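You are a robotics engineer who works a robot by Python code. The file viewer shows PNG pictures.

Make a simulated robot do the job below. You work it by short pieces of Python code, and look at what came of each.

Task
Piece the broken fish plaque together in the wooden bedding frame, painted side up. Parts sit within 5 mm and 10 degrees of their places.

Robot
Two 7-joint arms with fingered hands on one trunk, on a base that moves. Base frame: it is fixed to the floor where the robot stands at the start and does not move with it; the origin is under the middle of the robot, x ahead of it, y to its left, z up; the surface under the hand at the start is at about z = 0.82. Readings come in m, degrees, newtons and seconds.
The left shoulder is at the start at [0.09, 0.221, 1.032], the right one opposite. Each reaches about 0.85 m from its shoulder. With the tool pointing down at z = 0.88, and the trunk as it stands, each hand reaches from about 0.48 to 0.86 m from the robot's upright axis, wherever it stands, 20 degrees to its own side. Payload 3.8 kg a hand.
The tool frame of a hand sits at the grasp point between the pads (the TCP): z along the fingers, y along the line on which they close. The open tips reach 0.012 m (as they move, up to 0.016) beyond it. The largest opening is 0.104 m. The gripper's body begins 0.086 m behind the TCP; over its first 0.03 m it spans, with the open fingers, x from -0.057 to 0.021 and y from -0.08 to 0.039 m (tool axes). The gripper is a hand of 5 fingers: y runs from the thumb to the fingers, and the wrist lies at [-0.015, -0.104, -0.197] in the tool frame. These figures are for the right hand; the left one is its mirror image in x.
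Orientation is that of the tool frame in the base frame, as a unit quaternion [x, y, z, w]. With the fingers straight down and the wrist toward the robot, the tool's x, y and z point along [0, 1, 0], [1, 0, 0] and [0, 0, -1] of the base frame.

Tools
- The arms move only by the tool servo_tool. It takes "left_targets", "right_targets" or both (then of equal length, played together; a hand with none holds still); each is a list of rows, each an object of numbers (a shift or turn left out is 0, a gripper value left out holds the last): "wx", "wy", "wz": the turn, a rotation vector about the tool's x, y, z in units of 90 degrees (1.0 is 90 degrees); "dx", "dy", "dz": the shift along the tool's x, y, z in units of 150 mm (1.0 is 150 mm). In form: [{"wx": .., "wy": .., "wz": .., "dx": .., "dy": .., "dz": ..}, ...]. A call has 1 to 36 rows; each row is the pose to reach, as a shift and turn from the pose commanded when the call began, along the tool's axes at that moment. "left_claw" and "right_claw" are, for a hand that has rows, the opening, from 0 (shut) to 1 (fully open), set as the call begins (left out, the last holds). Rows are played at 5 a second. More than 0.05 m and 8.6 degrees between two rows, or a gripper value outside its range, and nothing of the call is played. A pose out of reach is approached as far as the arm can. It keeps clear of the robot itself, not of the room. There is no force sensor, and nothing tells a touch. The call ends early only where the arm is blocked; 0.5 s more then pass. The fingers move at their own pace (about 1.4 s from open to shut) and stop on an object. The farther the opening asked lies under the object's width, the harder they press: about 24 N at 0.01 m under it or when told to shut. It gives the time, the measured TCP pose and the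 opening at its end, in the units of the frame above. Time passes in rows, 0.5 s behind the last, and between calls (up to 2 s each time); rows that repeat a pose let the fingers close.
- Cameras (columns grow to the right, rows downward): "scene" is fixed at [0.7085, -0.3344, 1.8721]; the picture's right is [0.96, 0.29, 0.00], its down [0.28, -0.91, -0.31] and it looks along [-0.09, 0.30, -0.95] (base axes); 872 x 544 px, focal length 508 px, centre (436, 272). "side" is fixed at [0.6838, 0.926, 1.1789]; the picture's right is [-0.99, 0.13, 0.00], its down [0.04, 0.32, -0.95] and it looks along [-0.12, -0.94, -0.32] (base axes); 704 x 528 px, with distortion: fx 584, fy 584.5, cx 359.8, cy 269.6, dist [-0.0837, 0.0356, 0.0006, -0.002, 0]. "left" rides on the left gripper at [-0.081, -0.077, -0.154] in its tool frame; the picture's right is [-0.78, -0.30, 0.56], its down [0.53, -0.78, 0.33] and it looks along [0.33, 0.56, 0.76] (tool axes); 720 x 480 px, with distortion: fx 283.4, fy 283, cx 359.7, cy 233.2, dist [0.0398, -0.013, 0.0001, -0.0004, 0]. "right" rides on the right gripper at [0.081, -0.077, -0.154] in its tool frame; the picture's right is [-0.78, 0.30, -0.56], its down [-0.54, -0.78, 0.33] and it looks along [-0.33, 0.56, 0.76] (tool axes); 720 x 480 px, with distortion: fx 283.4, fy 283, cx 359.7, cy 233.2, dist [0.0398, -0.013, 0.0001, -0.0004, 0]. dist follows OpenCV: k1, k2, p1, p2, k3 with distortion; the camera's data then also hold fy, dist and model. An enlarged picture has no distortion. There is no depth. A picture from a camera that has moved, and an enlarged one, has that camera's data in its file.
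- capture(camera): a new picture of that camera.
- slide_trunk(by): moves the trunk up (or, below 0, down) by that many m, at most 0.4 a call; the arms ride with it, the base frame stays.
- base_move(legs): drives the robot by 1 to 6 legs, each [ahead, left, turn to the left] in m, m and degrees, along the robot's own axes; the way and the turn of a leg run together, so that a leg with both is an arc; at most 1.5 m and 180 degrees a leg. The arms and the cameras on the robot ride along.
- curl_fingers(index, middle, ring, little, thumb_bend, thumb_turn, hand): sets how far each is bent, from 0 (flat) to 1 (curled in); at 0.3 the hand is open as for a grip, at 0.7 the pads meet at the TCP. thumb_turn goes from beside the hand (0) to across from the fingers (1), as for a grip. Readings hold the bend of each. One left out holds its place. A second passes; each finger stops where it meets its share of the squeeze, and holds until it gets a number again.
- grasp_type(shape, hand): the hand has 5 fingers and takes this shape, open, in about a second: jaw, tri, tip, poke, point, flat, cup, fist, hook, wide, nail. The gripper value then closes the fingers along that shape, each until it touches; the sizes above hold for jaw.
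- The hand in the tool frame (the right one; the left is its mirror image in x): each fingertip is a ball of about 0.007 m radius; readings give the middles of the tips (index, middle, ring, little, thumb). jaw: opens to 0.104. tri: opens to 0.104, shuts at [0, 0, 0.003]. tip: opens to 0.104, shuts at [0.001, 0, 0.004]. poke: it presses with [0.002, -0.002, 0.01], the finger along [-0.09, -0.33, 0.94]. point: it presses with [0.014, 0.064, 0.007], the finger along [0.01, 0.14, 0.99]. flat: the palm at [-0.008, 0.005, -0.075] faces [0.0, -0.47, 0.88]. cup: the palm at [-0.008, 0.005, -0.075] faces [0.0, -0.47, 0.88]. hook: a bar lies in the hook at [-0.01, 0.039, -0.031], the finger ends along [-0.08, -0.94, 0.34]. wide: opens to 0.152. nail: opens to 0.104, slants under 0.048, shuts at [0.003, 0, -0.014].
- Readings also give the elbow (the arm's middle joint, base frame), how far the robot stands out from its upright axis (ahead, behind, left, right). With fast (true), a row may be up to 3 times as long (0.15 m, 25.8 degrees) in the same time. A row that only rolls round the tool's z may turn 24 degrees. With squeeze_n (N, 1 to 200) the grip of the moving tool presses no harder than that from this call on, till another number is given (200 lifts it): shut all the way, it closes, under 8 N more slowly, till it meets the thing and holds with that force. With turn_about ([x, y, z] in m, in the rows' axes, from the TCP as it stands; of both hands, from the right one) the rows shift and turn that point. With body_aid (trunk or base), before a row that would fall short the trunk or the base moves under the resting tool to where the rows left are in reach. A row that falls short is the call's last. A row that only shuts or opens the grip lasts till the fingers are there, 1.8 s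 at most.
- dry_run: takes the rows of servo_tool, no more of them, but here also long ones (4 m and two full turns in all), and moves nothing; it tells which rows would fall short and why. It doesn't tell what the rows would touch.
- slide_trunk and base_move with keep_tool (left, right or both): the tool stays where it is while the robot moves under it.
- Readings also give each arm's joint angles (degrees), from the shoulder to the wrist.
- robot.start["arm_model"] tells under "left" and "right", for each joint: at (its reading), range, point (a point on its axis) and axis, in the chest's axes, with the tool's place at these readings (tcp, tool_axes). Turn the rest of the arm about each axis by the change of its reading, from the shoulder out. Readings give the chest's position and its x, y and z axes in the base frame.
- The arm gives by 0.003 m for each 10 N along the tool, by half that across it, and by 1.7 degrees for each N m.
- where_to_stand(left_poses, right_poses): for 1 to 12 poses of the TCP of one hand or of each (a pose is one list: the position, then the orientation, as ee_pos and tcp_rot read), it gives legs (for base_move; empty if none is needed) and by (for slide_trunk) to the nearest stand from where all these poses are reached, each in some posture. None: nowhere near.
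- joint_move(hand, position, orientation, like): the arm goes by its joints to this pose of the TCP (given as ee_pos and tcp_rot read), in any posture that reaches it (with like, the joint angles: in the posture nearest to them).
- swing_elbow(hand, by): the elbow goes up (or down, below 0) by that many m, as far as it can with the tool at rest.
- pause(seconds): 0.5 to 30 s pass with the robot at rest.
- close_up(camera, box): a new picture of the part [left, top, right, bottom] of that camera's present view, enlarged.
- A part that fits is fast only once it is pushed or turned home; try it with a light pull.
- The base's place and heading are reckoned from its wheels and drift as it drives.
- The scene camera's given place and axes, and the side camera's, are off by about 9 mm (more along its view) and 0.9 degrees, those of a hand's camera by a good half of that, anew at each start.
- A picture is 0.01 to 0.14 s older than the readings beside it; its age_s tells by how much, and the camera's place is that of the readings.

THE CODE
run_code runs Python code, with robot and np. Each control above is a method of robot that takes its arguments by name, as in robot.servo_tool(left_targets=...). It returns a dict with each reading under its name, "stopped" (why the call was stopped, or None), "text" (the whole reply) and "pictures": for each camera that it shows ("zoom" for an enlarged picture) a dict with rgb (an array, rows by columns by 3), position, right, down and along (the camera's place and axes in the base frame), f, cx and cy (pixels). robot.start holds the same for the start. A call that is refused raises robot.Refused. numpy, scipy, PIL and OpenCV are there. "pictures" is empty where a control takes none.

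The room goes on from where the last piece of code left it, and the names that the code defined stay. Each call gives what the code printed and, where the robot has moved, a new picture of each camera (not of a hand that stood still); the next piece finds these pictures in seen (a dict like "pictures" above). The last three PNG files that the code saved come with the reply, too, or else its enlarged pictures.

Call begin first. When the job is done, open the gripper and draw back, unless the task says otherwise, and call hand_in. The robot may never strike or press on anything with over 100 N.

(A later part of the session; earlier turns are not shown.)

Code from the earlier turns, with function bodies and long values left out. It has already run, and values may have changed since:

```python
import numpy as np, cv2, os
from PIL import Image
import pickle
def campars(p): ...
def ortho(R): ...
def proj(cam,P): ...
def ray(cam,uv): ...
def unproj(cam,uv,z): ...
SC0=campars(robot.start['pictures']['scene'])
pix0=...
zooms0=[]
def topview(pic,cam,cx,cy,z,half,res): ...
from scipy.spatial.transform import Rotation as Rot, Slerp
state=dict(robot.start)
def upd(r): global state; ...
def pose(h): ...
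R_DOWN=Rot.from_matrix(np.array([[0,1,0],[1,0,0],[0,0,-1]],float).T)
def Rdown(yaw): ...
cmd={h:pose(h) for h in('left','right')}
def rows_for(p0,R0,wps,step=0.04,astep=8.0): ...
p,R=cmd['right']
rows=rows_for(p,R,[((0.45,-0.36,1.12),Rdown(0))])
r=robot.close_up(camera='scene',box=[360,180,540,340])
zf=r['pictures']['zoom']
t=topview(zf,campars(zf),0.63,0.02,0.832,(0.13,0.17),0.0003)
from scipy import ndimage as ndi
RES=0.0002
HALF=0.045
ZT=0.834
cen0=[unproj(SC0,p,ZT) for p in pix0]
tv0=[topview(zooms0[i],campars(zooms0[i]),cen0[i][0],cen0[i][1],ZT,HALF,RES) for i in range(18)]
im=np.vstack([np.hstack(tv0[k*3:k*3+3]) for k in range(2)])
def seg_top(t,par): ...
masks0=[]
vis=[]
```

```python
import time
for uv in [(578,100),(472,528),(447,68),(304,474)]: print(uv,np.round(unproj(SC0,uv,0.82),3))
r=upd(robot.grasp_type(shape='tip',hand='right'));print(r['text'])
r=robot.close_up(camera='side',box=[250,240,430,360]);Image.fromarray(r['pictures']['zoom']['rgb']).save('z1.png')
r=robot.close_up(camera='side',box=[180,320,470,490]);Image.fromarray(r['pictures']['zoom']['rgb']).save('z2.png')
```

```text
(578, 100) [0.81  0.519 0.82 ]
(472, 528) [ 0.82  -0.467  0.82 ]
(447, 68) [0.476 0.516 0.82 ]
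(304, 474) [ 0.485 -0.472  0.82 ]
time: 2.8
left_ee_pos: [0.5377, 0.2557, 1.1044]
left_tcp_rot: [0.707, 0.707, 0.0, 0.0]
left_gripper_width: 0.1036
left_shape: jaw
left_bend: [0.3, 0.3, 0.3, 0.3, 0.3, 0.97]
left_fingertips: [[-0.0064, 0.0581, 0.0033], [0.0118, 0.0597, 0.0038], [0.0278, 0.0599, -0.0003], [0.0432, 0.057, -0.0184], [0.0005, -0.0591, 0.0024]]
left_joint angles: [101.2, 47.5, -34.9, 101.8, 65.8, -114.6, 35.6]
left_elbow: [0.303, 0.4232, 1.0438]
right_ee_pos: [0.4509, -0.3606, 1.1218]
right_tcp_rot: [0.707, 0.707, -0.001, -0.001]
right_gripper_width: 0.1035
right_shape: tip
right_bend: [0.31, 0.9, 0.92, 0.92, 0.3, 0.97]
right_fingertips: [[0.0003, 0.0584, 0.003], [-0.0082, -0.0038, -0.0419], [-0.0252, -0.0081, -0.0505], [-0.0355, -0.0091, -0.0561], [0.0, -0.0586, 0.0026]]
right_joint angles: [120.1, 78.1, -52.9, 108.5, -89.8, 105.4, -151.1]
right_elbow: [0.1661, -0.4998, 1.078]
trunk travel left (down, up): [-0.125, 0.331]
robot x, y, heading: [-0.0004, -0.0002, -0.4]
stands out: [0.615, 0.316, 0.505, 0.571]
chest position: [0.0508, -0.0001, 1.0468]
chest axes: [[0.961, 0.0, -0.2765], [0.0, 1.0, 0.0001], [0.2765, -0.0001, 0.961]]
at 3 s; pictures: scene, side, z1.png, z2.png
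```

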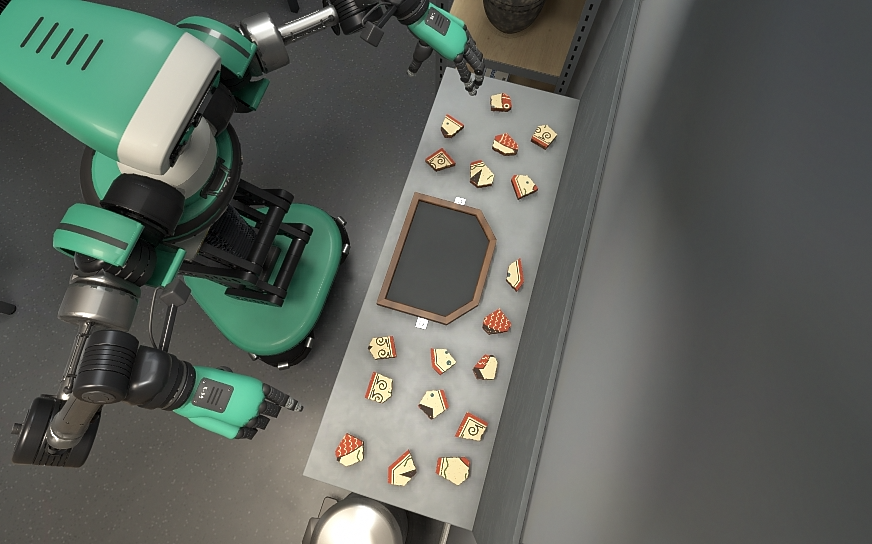

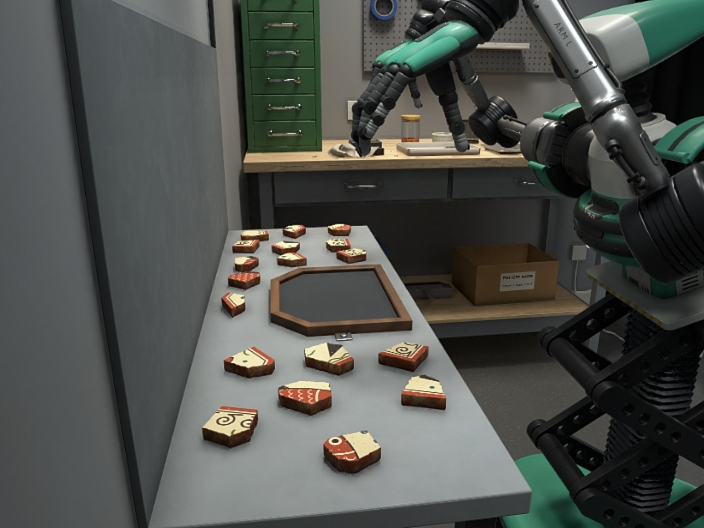

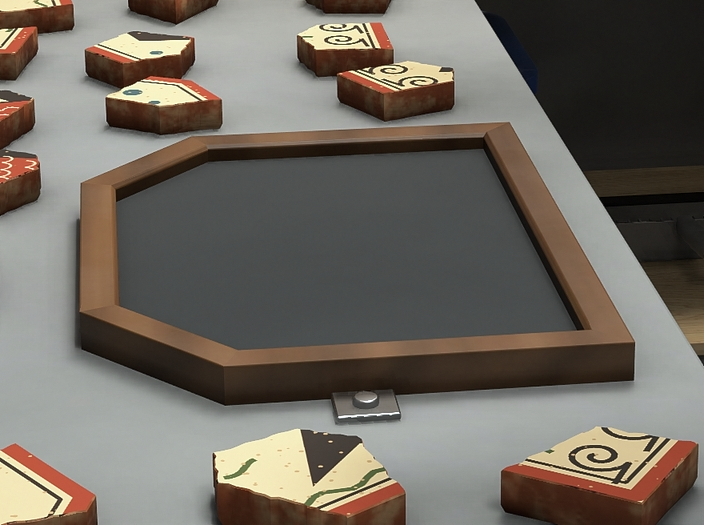

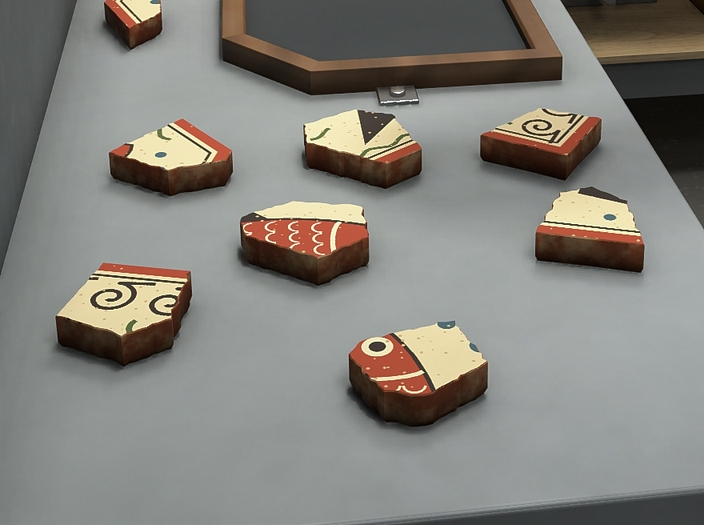

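```python
AM=robot.start['arm_model']
def rodr(a,t):
    K=np.array([[0,-a[2],a[1]],[a[2],0,-a[0]],[-a[1],a[0],0]]);return np.eye(3)+np.sin(t)*K+(1-np.cos(t))*K@K
ARM={h:dict(at=np.radians(AM[h]['at']),lo=np.radians(np.array(AM[h]['range'])[:,0]),hi=np.radians(np.array(AM[h]['range'])[:,1]),P=np.array(AM[h]['point']),A=np.array(AM[h]['axis'])/np.linalg.norm(AM[h]['axis'],axis=1)[:,None],tcp=np.array(AM[h]['tcp']),T=ortho(np.array(AM[h]['tool_axes']).T)) for h in AM}
def chest(): return np.array(state['chest position']),ortho(np.array(state['chest axes']).T)
def fk(h,q,ch=None):
    m=ARM[h];cp,cR=ch or chest();R=cR.copy();t=cp.copy();Ps=[];As=[]
    for j in range(7):
        Ps.append(R@m['P'][j]+t);As.append(R@m['A'][j])
        Rj=rodr(m['A'][j],q[j]-m['at'][j]);t=t+R@(m['P'][j]-Rj@m['P'][j]);R=R@Rj
    return R@m['tcp']+t,R@m['T'],np.array(Ps),np.array(As)
def ik(h,p,Rm,q0,ch=None,it=60,marg=np.radians(2)):
    m=ARM[h];q=np.array(q0,float);ch=ch or chest()
    for k in range(it):
        pp,RR,Ps,As=fk(h,q,ch)
        e=np.r_[p-pp,0.3*Rot.from_matrix(Rm@RR.T).as_rotvec()]
        if np.linalg.norm(e)<2e-4: return q,True
        J=np.vstack([np.cross(As,pp-Ps).T,0.3*As.T])
        act=np.ones(7,bool)
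        for _ in range(3):
            Ja=J*act;dq=Ja.T@np.linalg.solve(Ja@Ja.T+1e-4*np.eye(6),e)
            bad=((q<=m['lo']+marg+1e-6)&(dq<0))|((q>=m['hi']-marg-1e-6)&(dq>0))
            if not (bad&act).any():break
            act&=~bad
        dq*=min(1,0.3/max(1e-9,np.abs(dq).max()))
        q=np.clip(q+dq,m['lo']+marg,m['hi']-marg)
    return q,False
def qnow(h): return np.radians(state[h+'_joint angles'])
for h in('left','right'):
    p,Rm,Ps,As=fk(h,qnow(h));print(h,p,state[h+'_ee_pos'],Ps[3],state[h+'_elbow'])
def yawrange(h,p,q0=None,ch=None):
    q0=qnow(h) if q0 is None else q0
    for y0 in ([0,20,40,60] if h=='right' else [0,-20,-40,-60])+[-20,20]:
        q,ok=ik(h,np.array(p),Rdown(y0).as_matrix(),q0,ch,it=150)
        if ok:break
    if not ok:return None
    out=[]
    for s in(-1,1):
        y=y0;qq=q
        while abs(y)<200:
            q2,ok=ik(h,np.array(p),Rdown(y+5*s).as_matrix(),qq,ch)
            if not ok:break
            y+=5*s;qq=q2
        out.append(y)
    return out
for p in [(0.55,-0.08),(0.55,0.02),(0.55,0.12),(0.62,0.02),(0.69,-0.05),(0.69,0.09)]:
    print(p,[yawrange(h,(*p,0.835)) for h in('left','right')])
for i in range(18):
    print(i,np.round(cen0[i][:2],3),[yawrange(h,cen0[i]) for h in('left','right')])
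```

```text
left [0.53844985 0.25529667 1.10307798] [0.5377, 0.2557, 1.1044] [0.29997439 0.42480679 1.04260115] [0.303, 0.4232, 1.0438]
right [ 0.44988375 -0.36014853  1.12068026] [0.4509, -0.3606, 1.1218] [ 0.1653634  -0.50204621  1.07353504] [0.1661, -0.4998, 1.078]
(0.55, -0.08) [[-150, 85], [-200, 50]]
(0.55, 0.02) [[-200, 130], [-120, 55]]
(0.55, 0.12) [[-200, 130], [-65, 60]]
(0.62, 0.02) [[-125, 100], [-85, 45]]
(0.69, -0.05) [[-80, 45], [-75, 35]]
(0.69, 0.09) [[-90, 85], [-30, 40]]
0 [0.632 0.45 ] [[-70, 130], None]
1 [0.535 0.353] [[-185, 150], None]
2 [0.753 0.389] [[-25, 70], None]
3 [0.67  0.341] [[-80, 120], None]
4 [0.537 0.255] [[-200, 135], [10, 60]]
5 [0.64  0.249] [[-115, 135], None]
6 [0.739 0.247] [[-55, 80], None]
7 [0.772 0.035] [[-40, 25], None]
8 [ 0.762 -0.076] [None, [-40, 20]]
9 [ 0.551 -0.197] [[-115, 20], [-200, 35]]
10 [ 0.678 -0.186] [[-50, -15], [-105, 25]]
11 [ 0.765 -0.174] [None, [-55, 15]]
12 [ 0.573 -0.275] [[-70, -30], [-200, 25]]
13 [ 0.683 -0.273] [None, [-110, 15]]
14 [ 0.77  -0.294] [None, [-60, 5]]
15 [ 0.556 -0.404] [None, [-200, 10]]
16 [ 0.662 -0.405] [None, [-120, 5]]
17 [ 0.758 -0.38 ] [None, [-70, -5]]
at 3 s; pictures: none, as the robot has not moved
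```

```python
qa=qnow('right').copy();qa[4]+=np.pi;qa[5]*=-1;qa[6]+=np.pi
print(np.degrees(qa),fk('right',qa)[0])
for p in [(0.55,-0.08),(0.55,0.02),(0.55,0.12),(0.62,0.02),(0.69,-0.05),(0.69,0.09)]:
    print(p,yawrange('right',(*p,0.835),qa))
for i in range(4,18):
    print(i,np.round(cen0[i][:2],3),yawrange('right',cen0[i],qa))
p,R=pose('right')
for tgt in [((0.6,-0.1,0.84),60),((0.6,-0.1,0.84),100),((0.6,-0.1,0.84),-90),((0.77,-0.3,0.835),-30)]:
    rows=rows_for(p,R,[(tgt[0],Rdown(tgt[1]))],step=0.1,astep=15)
    print(tgt,robot.dry_run(right_targets=rows)['text'])
```

```text
[ 120.1   78.1  -52.9  108.5   90.2 -105.4   28.9] [ 0.44995934 -0.36003375  1.12065385]
(0.55, -0.08) [-130, 200]
(0.55, 0.02) [-120, 175]
(0.55, 0.12) [-65, 140]
(0.62, 0.02) [-85, 120]
(0.69, -0.05) [-75, 90]
(0.69, 0.09) [-30, 70]
4 [0.537 0.255] [10, 100]
5 [0.64  0.249] None
6 [0.739 0.247] None
7 [0.772 0.035] None
8 [ 0.762 -0.076] [-40, 50]
9 [ 0.551 -0.197] [-135, 200]
10 [ 0.678 -0.186] [-105, 95]
11 [ 0.765 -0.174] [-55, 50]
12 [ 0.573 -0.275] [-145, 185]
13 [ 0.683 -0.273] [-110, 85]
14 [ 0.77  -0.294] [-60, 35]
15 [ 0.556 -0.404] [-165, 160]
16 [ 0.662 -0.405] [-120, 70]
17 [ 0.758 -0.38 ] [-70, 25]
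((0.6, -0.1, 0.84), 60) right hand would fall short: row 4, 5 (row 4: joint 7 at its end (1 is at the shoulder); short by 0.052 m and 8.0 degrees; another posture of the arm reaches the last pose; with body_aid the robot looks for a place from which the rows are in reach)
right fingertips at the last pose, as now bent (base frame): [[0.629, -0.048, 0.838], [0.605, -0.107, 0.882], [0.617, -0.118, 0.891], [0.626, -0.124, 0.897], [0.57, -0.15, 0.838]]
((0.6, -0.1, 0.84), 100) right hand would fall short: row 3, 4, 5, 6, 7 (row 3: joint 7 at its end (1 is at the shoulder); short by 0.047 m and 11.0 degrees; another posture of the arm reaches the last pose; with body_aid the robot looks for a place from which the rows are in reach)
right fingertips at the last pose, as now bent (base frame): [[0.59, -0.042, 0.837], [0.609, -0.101, 0.883], [0.625, -0.102, 0.891], [0.636, -0.101, 0.897], [0.61, -0.157, 0.839]]
((0.6, -0.1, 0.84), -90) every row is in reach
right fingertips at the last pose, as now bent (base frame): [[0.6, -0.157, 0.837], [0.59, -0.095, 0.882], [0.574, -0.091, 0.89], [0.563, -0.09, 0.896], [0.6, -0.04, 0.838]]
((0.77, -0.3, 0.835), -30) every row is in reach
right fingertips at the last pose, as now bent (base frame): [[0.82, -0.328, 0.834], [0.762, -0.304, 0.878], [0.75, -0.316, 0.886], [0.744, -0.325, 0.892], [0.719, -0.269, 0.834]]
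at 3 s; pictures: scene, side
```

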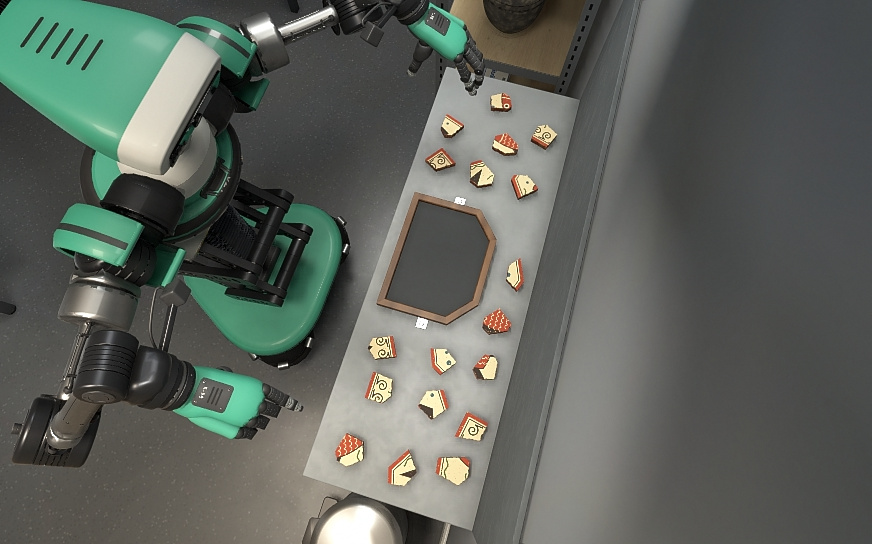

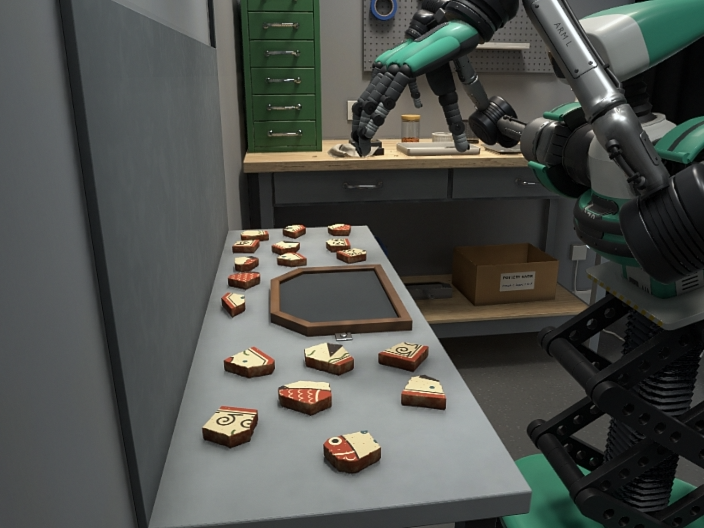

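```python
try:
    r=upd(robot.joint_move(hand='right',position=[0.47,-0.33,1.1],orientation=list(map(float,Rdown(0).as_quat())),like=[110,65,-42,106,78,-110,32]))
    print(r['text'])
except robot.Refused as e: print('refused',e)
```

```text
time: 8.2
left_ee_pos: [0.5376, 0.2559, 1.1046]
left_tcp_rot: [0.707, 0.707, 0.0, 0.0]
left_gripper_width: 0.1036
left_shape: jaw
left_bend: [0.3, 0.3, 0.3, 0.3, 0.3, 0.97]
left_fingertips: [[-0.0064, 0.0581, 0.0033], [0.0118, 0.0597, 0.0038], [0.0278, 0.0599, -0.0003], [0.0432, 0.057, -0.0184], [0.0005, -0.0591, 0.0024]]
left_joint angles: [102.5, 47.1, -34.8, 101.3, 65.9, -115.3, 35.5]
left_elbow: [0.3, 0.4237, 1.0403]
right_ee_pos: [0.47, -0.3294, 1.0989]
right_tcp_rot: [0.708, 0.706, 0.001, -0.002]
right_gripper_width: 0.104
right_shape: tip
right_bend: [0.3, 0.93, 0.95, 0.96, 0.3, 0.97]
right_fingertips: [[-0.0001, 0.0589, 0.0024], [-0.0087, -0.0042, -0.047], [-0.0253, -0.0075, -0.055], [-0.0362, -0.0082, -0.0629], [-0.0005, -0.0597, 0.002]]
right_joint angles: [105.9, 71.5, -39.1, 110.6, 84.5, -107.6, 33.4]
right_elbow: [0.2014, -0.4915, 1.0546]
trunk travel left (down, up): [-0.125, 0.331]
robot x, y, heading: [-0.0004, -0.0002, -0.4]
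stands out: [0.615, 0.316, 0.504, 0.566]
chest position: [0.052, -0.0005, 1.0416]
chest axes: [[0.9589, 0.0, -0.2838], [0.0, 1.0, 0.0], [0.2838, 0.0, 0.9589]]
at 8 s; pictures: scene, right, side
```

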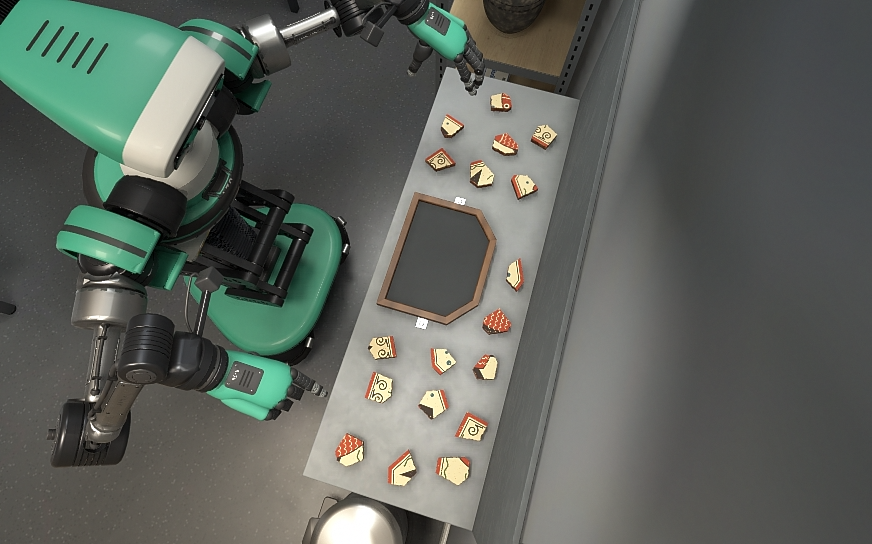

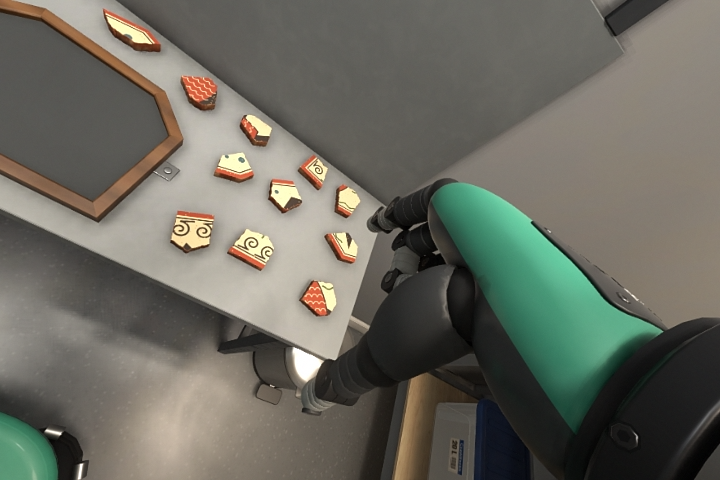

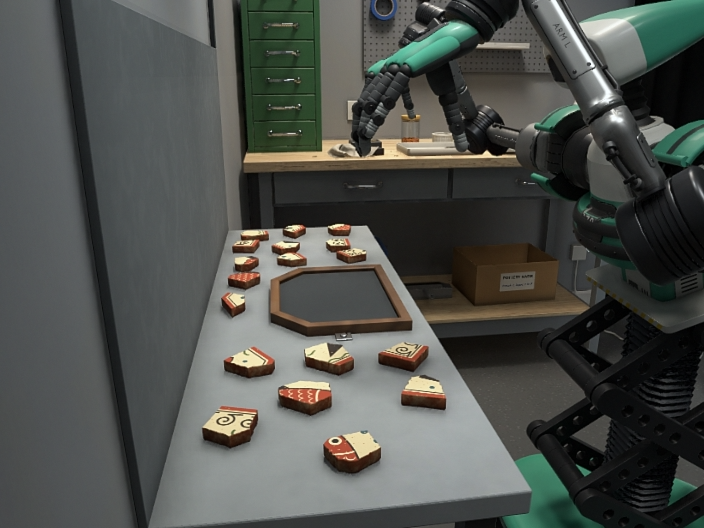

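```python
def yaw_of(R):
    y=R.apply([0,1,0]);return float(np.degrees(np.arctan2(y[1],y[0])))
def expand(p0,R0,wps,step=0.04,astep=8.0):
    out=[];pa,Ra=p0,R0
    for wp in wps:
        p,R=np.asarray(wp[0],float),wp[1]
        st=wp[2] if len(wp)>2 else step
        d=np.linalg.norm(p-pa);rv=(Ra.inv()*R).as_rotvec();a=np.degrees(np.linalg.norm(rv))
        n=max(1,int(np.ceil(max(d/st,a/astep)-1e-6)))
        for k in range(1,n+1): out.append((pa+(p-pa)*k/n,Ra*Rot.from_rotvec(rv*k/n)))
        pa,Ra=p,R
    return out
def torows(p0,R0,ps):
    rows=[]
    for pk,Rk in ps:
        dd=R0.inv().apply(pk-p0)/0.15;w=(R0.inv()*Rk).as_rotvec()/(np.pi/2)
        rows.append(dict(dx=float(dd[0]),dy=float(dd[1]),dz=float(dd[2]),wx=float(w[0]),wy=float(w[1]),wz=float(w[2])))
    return rows
cmd={h:pose(h) for h in('left','right')}
last={}
def go(h,wps,claw=None,sq=None,check=True,step=0.04,astep=8.0,sync=False,hold=0,verbose=True):
    if sync: cmd[h]=pose(h)
    ps=expand(*cmd[h],wps,step,astep);ps+= [ps[-1]]*hold
    while ps:
        p0,R0=cmd[h];n=0
        while n<min(36,len(ps)) and np.degrees((R0.inv()*ps[n][1]).magnitude())<170:n+=1
        ch,ps=ps[:n],ps[n:]
        rows=torows(p0,R0,ch);kw={h+'_targets':rows}
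        if check:
            t=robot.dry_run(**kw)['text']
            if not t.startswith('every row is in reach'): raise RuntimeError(t)
        if claw is not None: kw[h+'_claw']=float(claw)
        if sq is not None: kw['squeeze_n']=sq
        r=upd(robot.servo_tool(**kw));last['r']=r
        cmd[h]=ch[-1]
        p,R=pose(h);e=p-cmd[h][0];ea=np.degrees((R*cmd[h][1].inv()).as_rotvec())
        if verbose: print(h,'at',p,'yaw %.1f'%yaw_of(R),'err mm',np.round(e*1000,1),'deg',np.round(ea,2),'w',state[h+'_gripper_width'],'stopped',r['stopped'])
        if r['stopped']:
            print(r['text']);cmd[h]=pose(h);raise RuntimeError('stopped: %s'%r['stopped'])
    return r
def zoom_on(camname,cam,P,rad):
    P=np.asarray(P,float)
    q=(P-cam['C'])@cam['R'].T
    if q[2]<0.05:return None
    uv=proj(cam,P);rp=rad/q[2]*cam['f']
    W,H={'scene':(872,544),'side':(704,528)}.get(camname,(720,480))
    if not(rp*0.5<uv[0]<W-rp*0.5 and rp*0.5<uv[1]<H-rp*0.5):return None
    hy=max(rp,H/12+0.5);hx=hy*W/H
    box=[max(0,uv[0]-hx),max(0,uv[1]-hy),min(W,uv[0]+hx),min(H,uv[1]+hy)]
    return robot.close_up(camera=camname,box=[int(round(b)) for b in box])['pictures']['zoom']
calib=[]
def collect(h,ids=range(18)):
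    pic=robot.capture(camera=h)['pictures'][h];cam=campars(pic);zs={}
    for i in ids:
        if np.linalg.norm(cen0[i]-cam['C'])>0.48:continue
        z=zoom_on(h,cam,cen0[i],0.05)
        if z is not None:zs[i]=z
    calib.append(dict(h=h,pic=pic,zs=zs,pose=pose(h),q=qnow(h)));print('view',len(calib)-1,list(zs))
t0=time.time()
for p,y in [((0.58,-0.30,0.96),0),((0.62,-0.33,0.92),-50),((0.60,-0.20,0.93),45),((0.66,-0.08,0.92),10)]:
    go('right',[(p,Rdown(y))],hold=2);collect('right')
print(time.time()-t0)
Image.fromarray(np.vstack([np.hstack([calib[k]['pic']['rgb'] for k in(0,1)]),np.hstack([calib[k]['pic']['rgb'] for k in(2,3)])])).save('c.png')
z=calib[0]['zs'][9];print({k:v for k,v in z.items() if k!='rgb'},{k:v for k,v in calib[0]['pic'].items() if k!='rgb'})
Image.fromarray(z['rgb']).save('z1.png')
```

```text
right at [ 0.5801 -0.2989  0.9597] yaw 0.0 err mm [ 0.1  1.1 -0.3] deg [-0.16 -0.16 -0.  ] w 0.104 stopped None
view 0 [8, 9, 10, 11, 12, 13, 14, 15, 16, 17]
right at [ 0.6194 -0.3308  0.9215] yaw -49.9 err mm [-0.6 -0.8  1.5] deg [-0.07 -0.15  0.13] w 0.104 stopped None
view 1 [10, 12, 13, 14, 15, 16, 17]
right at [ 0.5999 -0.2011  0.9303] yaw 45.1 err mm [-0.1 -1.1  0.3] deg [-0.49 -0.29  0.08] w 0.104 stopped None
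view 2 [7, 8, 9, 10, 11, 12, 13, 14, 17]
right at [ 0.6596 -0.0815  0.9197] yaw 10.1 err mm [-0.4 -1.5 -0.3] deg [-0.18  0.15  0.07] w 0.104 stopped None
view 3 [7, 8, 10, 11, 13, 14, 17]
65.35710644721985
{'position': array([ 0.5025, -0.219 ,  1.1141]), 'right': array([ 0.2952, -0.7738,  0.5603]), 'down': array([-0.7758, -0.5365, -0.3321]), 'along': array([ 0.5577, -0.3367, -0.7587]), 'f': 1131.2, 'cx': 1132.8, 'cy': 24.6, 'age_s': 0.136} {'position': array([ 0.5025, -0.219 ,  1.1141]), 'right': array([ 0.2952, -0.7738,  0.5603]), 'down': array([-0.7758, -0.5365, -0.3321]), 'along': array([ 0.5577, -0.3367, -0.7587]), 'f': 283.4, 'cx': 359.7, 'cy': 233.2, 'fy': 283.0, 'dist': array([ 0.0398, -0.013 ,  0.0001, -0.0004,  0.    ]), 'model': 'radial', 'age_s': 0.136}
at 16 s; pictures: scene, right, side, c.png, z1.png
```

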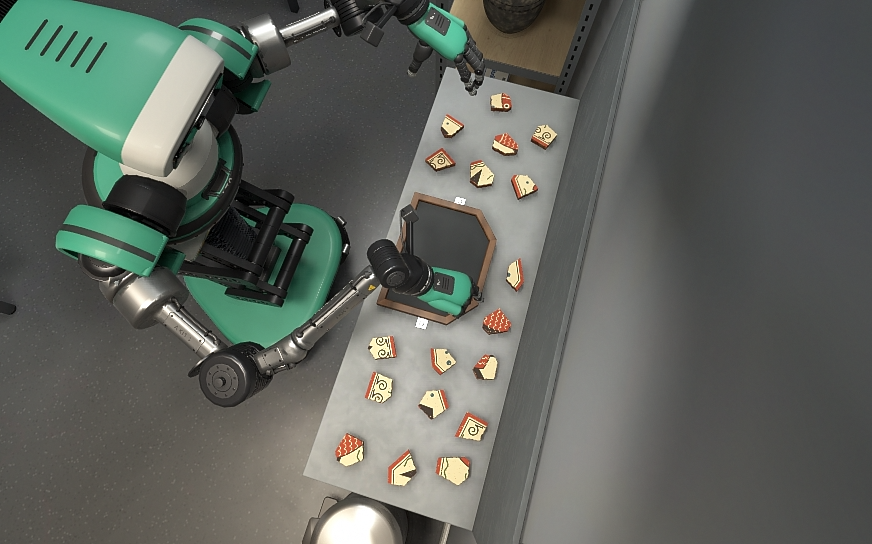

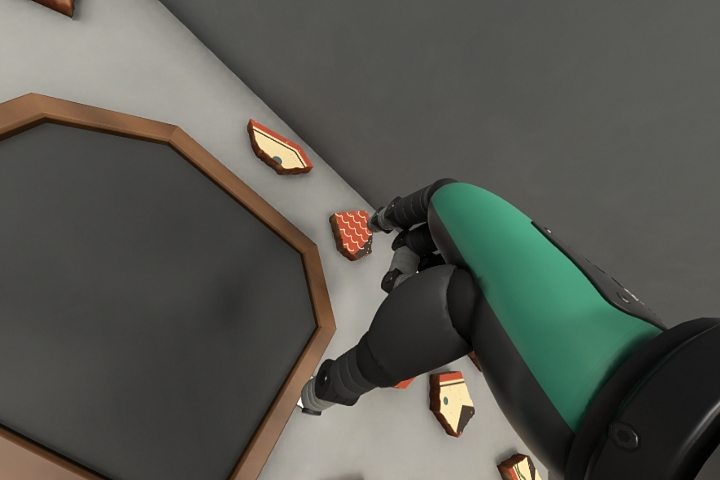

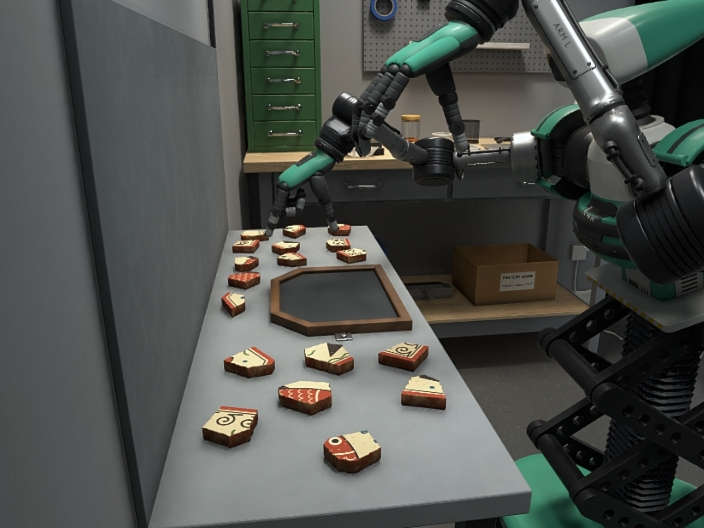

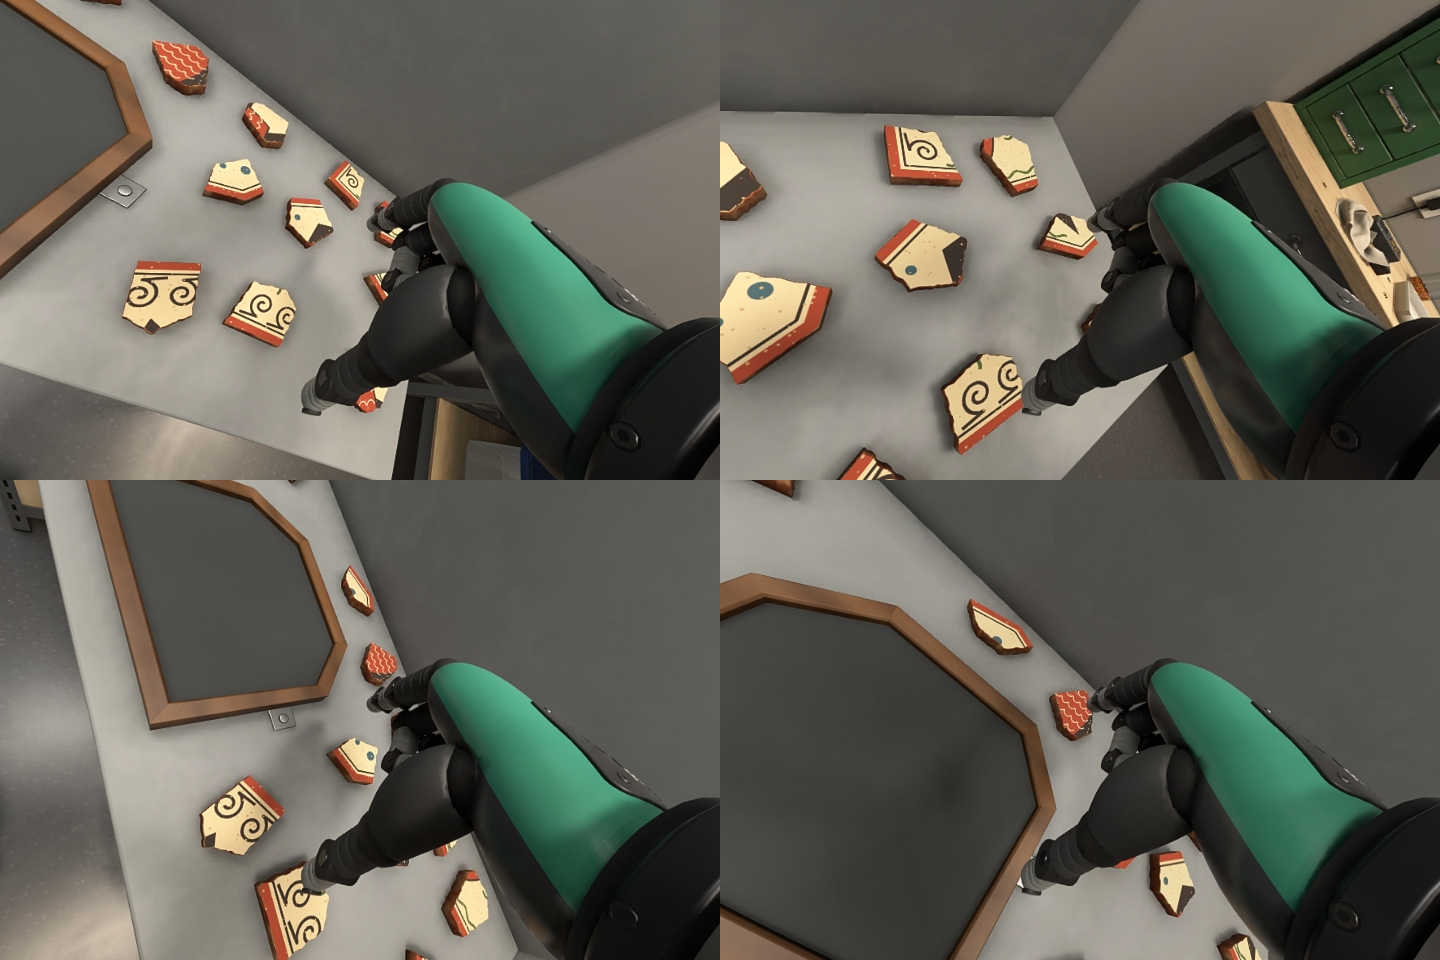

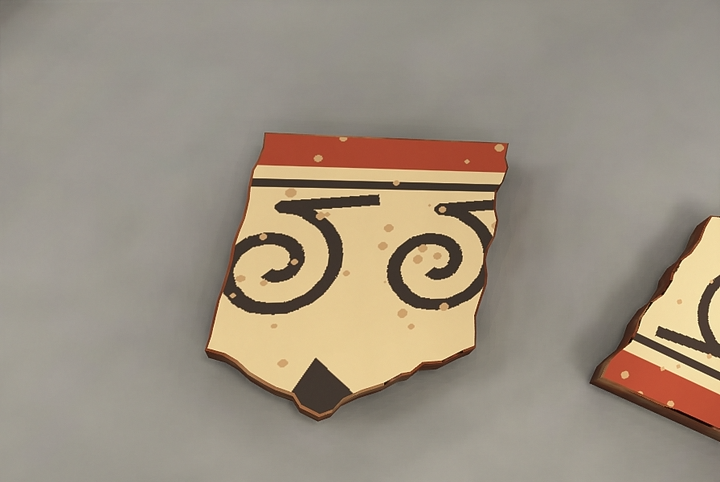

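```python
def Rt(yaw,rx=0,ry=0): return Rdown(yaw)*Rot.from_rotvec(np.radians([rx,ry,0]))
for p,R in [((0.68,-0.17,0.92),Rt(-20)),((0.68,-0.26,0.93),Rt(0,20,0)),((0.62,-0.38,0.93),Rt(0,0,20)),((0.60,-0.36,0.93),Rt(-30,-20,0)),((0.56,-0.28,0.93),Rt(-80,0,-15))]:
    try:
        go('right',[(p,R)],hold=2);collect('right')
    except RuntimeError as e: print(e)
go('right',[((0.50,-0.36,1.02),Rdown(0))])
```

```text
right at [ 0.6793 -0.1718  0.9215] yaw -20.1 err mm [-0.7 -1.8  1.5] deg [-0.41 -0.01 -0.11] w 0.104 stopped None
view 4 [8, 10, 11, 12, 13, 14, 15, 16, 17]
right at [ 0.6801 -0.2591  0.9302] yaw 0.2 err mm [0.1 0.9 0.2] deg [-0.2   0.11  0.28] w 0.104 stopped None
view 5 [8, 9, 10, 11, 12, 13, 14, 15, 16, 17]
right at [ 0.6208 -0.3815  0.9315] yaw 0.3 err mm [ 0.8 -1.5  1.5] deg [-0.38 -0.14  0.31] w 0.104 stopped None
view 6 [8, 9, 10, 11, 12, 13, 14, 15, 16, 17]
right at [ 0.6003 -0.3609  0.9323] yaw -30.0 err mm [ 0.3 -0.9  2.3] deg [-0.45 -0.03 -0.11] w 0.104 stopped None
view 7 [12, 13, 14, 15, 16, 17]
right at [ 0.5618 -0.2809  0.93  ] yaw -79.9 err mm [ 1.8 -0.9  0. ] deg [-0.38 -0.27  0.12] w 0.104 stopped None
view 8 [9, 12, 13, 14, 15, 16, 17]
right at [ 0.5003 -0.3617  1.0212] yaw 0.4 err mm [ 0.3 -1.7  1.2] deg [-0.49 -0.16  0.4 ] w 0.104 stopped None
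at 27 s; pictures: scene, right, side, 138_zoom.png, 139_zoom.png, 140_zoom.png
```

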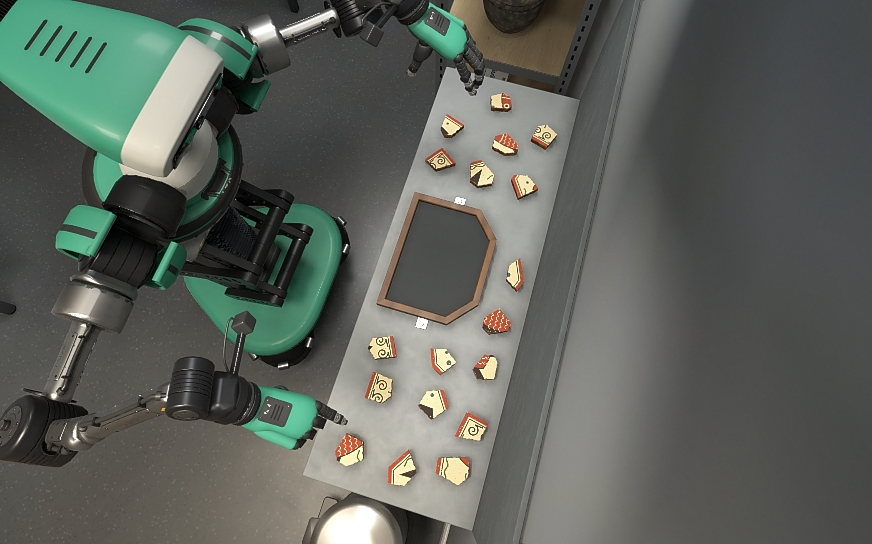

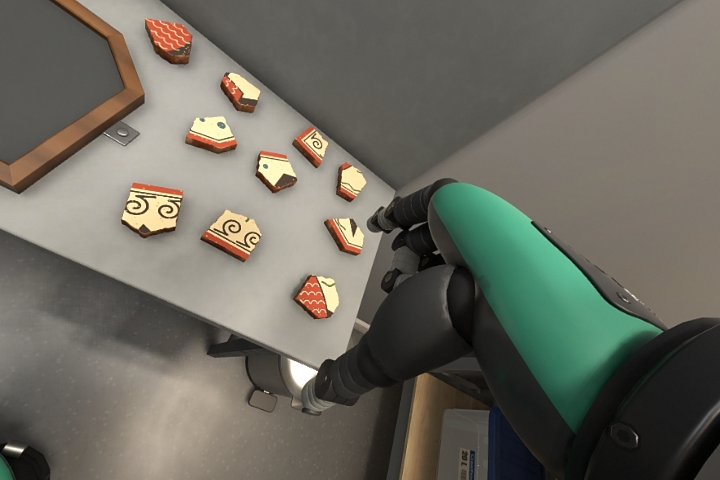

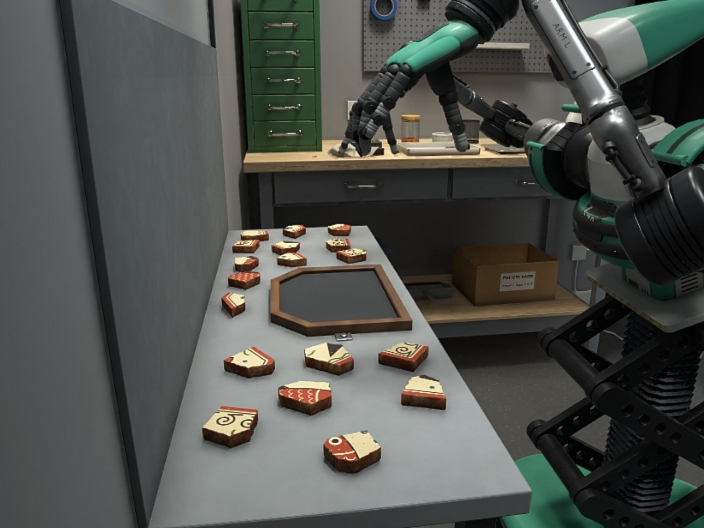

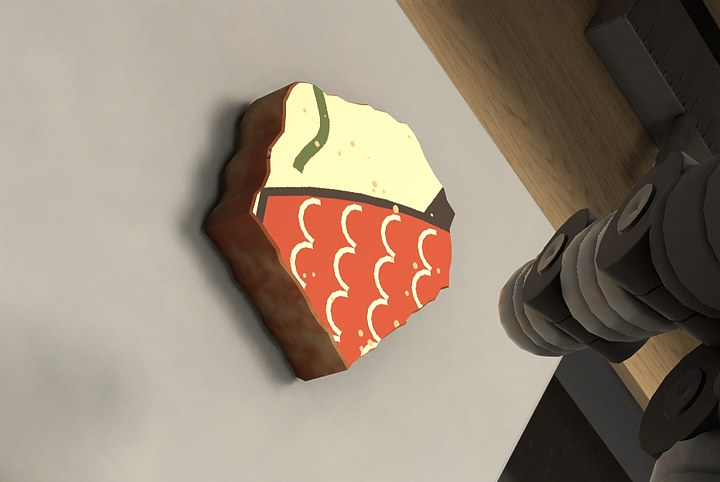

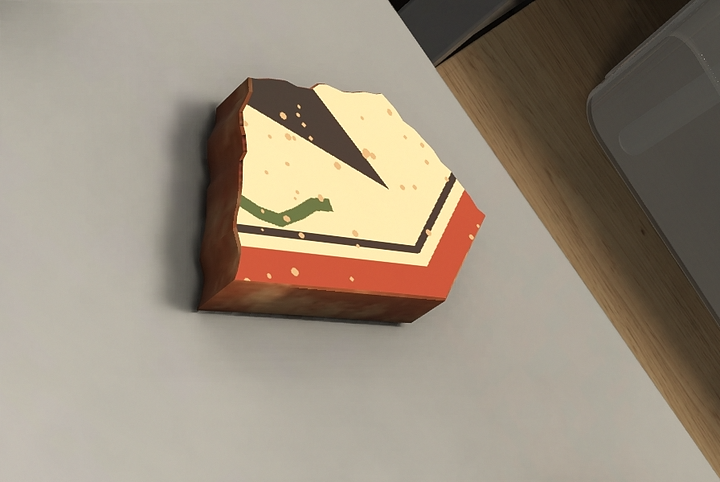

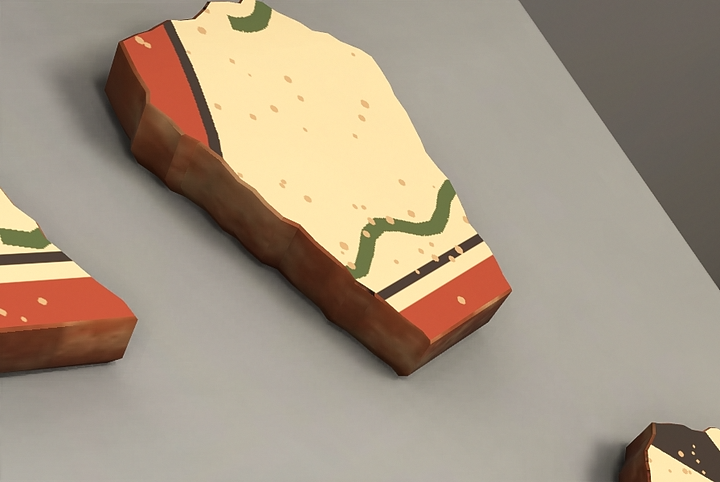

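```python
upd(robot.grasp_type(shape='tip',hand='left'))
for p,R in [((0.58,0.36,0.97),Rt(0)),((0.62,0.38,0.92),Rt(50)),((0.60,0.26,0.93),Rt(-45)),((0.68,0.32,0.93),Rt(0,20,0)),((0.62,0.42,0.93),Rt(0,0,-20)),((0.60,0.40,0.93),Rt(30,-20,0)),((0.56,0.32,0.93),Rt(80,0,15)),((0.66,0.12,0.94),Rt(10)),((0.62,0.0,0.95),Rt(-10))]:
    try:
        go('left',[(p,R)],hold=2);collect('left')
    except RuntimeError as e: print(e)
go('left',[((0.52,0.30,1.0),Rdown(0))])
pickle.dump(calib,open('calib.pkl','wb'))
```

```text
left at [0.5813 0.3594 0.9687] yaw 0.0 err mm [ 1.3 -0.6 -1.3] deg [0. 0. 0.] w 0.1039 stopped None
view 9 [0, 1, 2, 3, 4, 5, 6]
left at [0.6214 0.3798 0.9194] yaw 50.2 err mm [ 1.4 -0.2 -0.6] deg [-0.15 -0.07  0.23] w 0.1039 stopped None
view 10 [0, 1, 2, 3, 5, 6]
left at [0.6013 0.2595 0.9293] yaw -45.0 err mm [ 1.3 -0.5 -0.7] deg [-0.17 -0.19  0.03] w 0.1039 stopped None
view 11 [2, 3, 4, 5, 6, 7]
left at [0.6801 0.3206 0.9291] yaw -0.1 err mm [ 0.1  0.6 -0.9] deg [-0.01  0.03 -0.08] w 0.1039 stopped None
view 12 [0, 1, 2, 3, 4, 5, 6]
left at [0.6199 0.419  0.9284] yaw -0.2 err mm [-0.1 -1.  -1.6] deg [-0.12  0.05 -0.17] w 0.1039 stopped None
view 13 [0, 1, 2, 3, 4, 5, 6]
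left at [0.6011 0.3999 0.9287] yaw 30.0 err mm [ 1.1 -0.1 -1.3] deg [0.1  0.04 0.07] w 0.1039 stopped None
view 14 [0, 2, 3, 6]
left at [0.5612 0.3196 0.9305] yaw 79.8 err mm [ 1.2 -0.4  0.5] deg [-0.06  0.13 -0.18] w 0.1039 stopped None
view 15 [0, 1, 2, 3, 4, 5]
left at [0.6609 0.1198 0.9386] yaw 10.1 err mm [ 0.9 -0.2 -1.4] deg [-0.16 -0.01  0.14] w 0.1039 stopped None
view 16 [2, 3, 5, 6, 7, 8, 14]
left at [ 6.214e-01 -5.000e-04  9.506e-01] yaw -9.8 err mm [ 1.4 -0.5  0.6] deg [-0.09 -0.07  0.18] w 0.1039 stopped None
view 17 [5, 6, 7, 8, 10, 11, 13]
left at [0.5218 0.2992 0.9996] yaw 0.2 err mm [ 1.8 -0.8 -0.4] deg [-0.08  0.08  0.16] w 0.1039 stopped None
at 50 s; pictures: scene, left, side, 226_zoom.png, 227_zoom.png, 228_zoom.png
```

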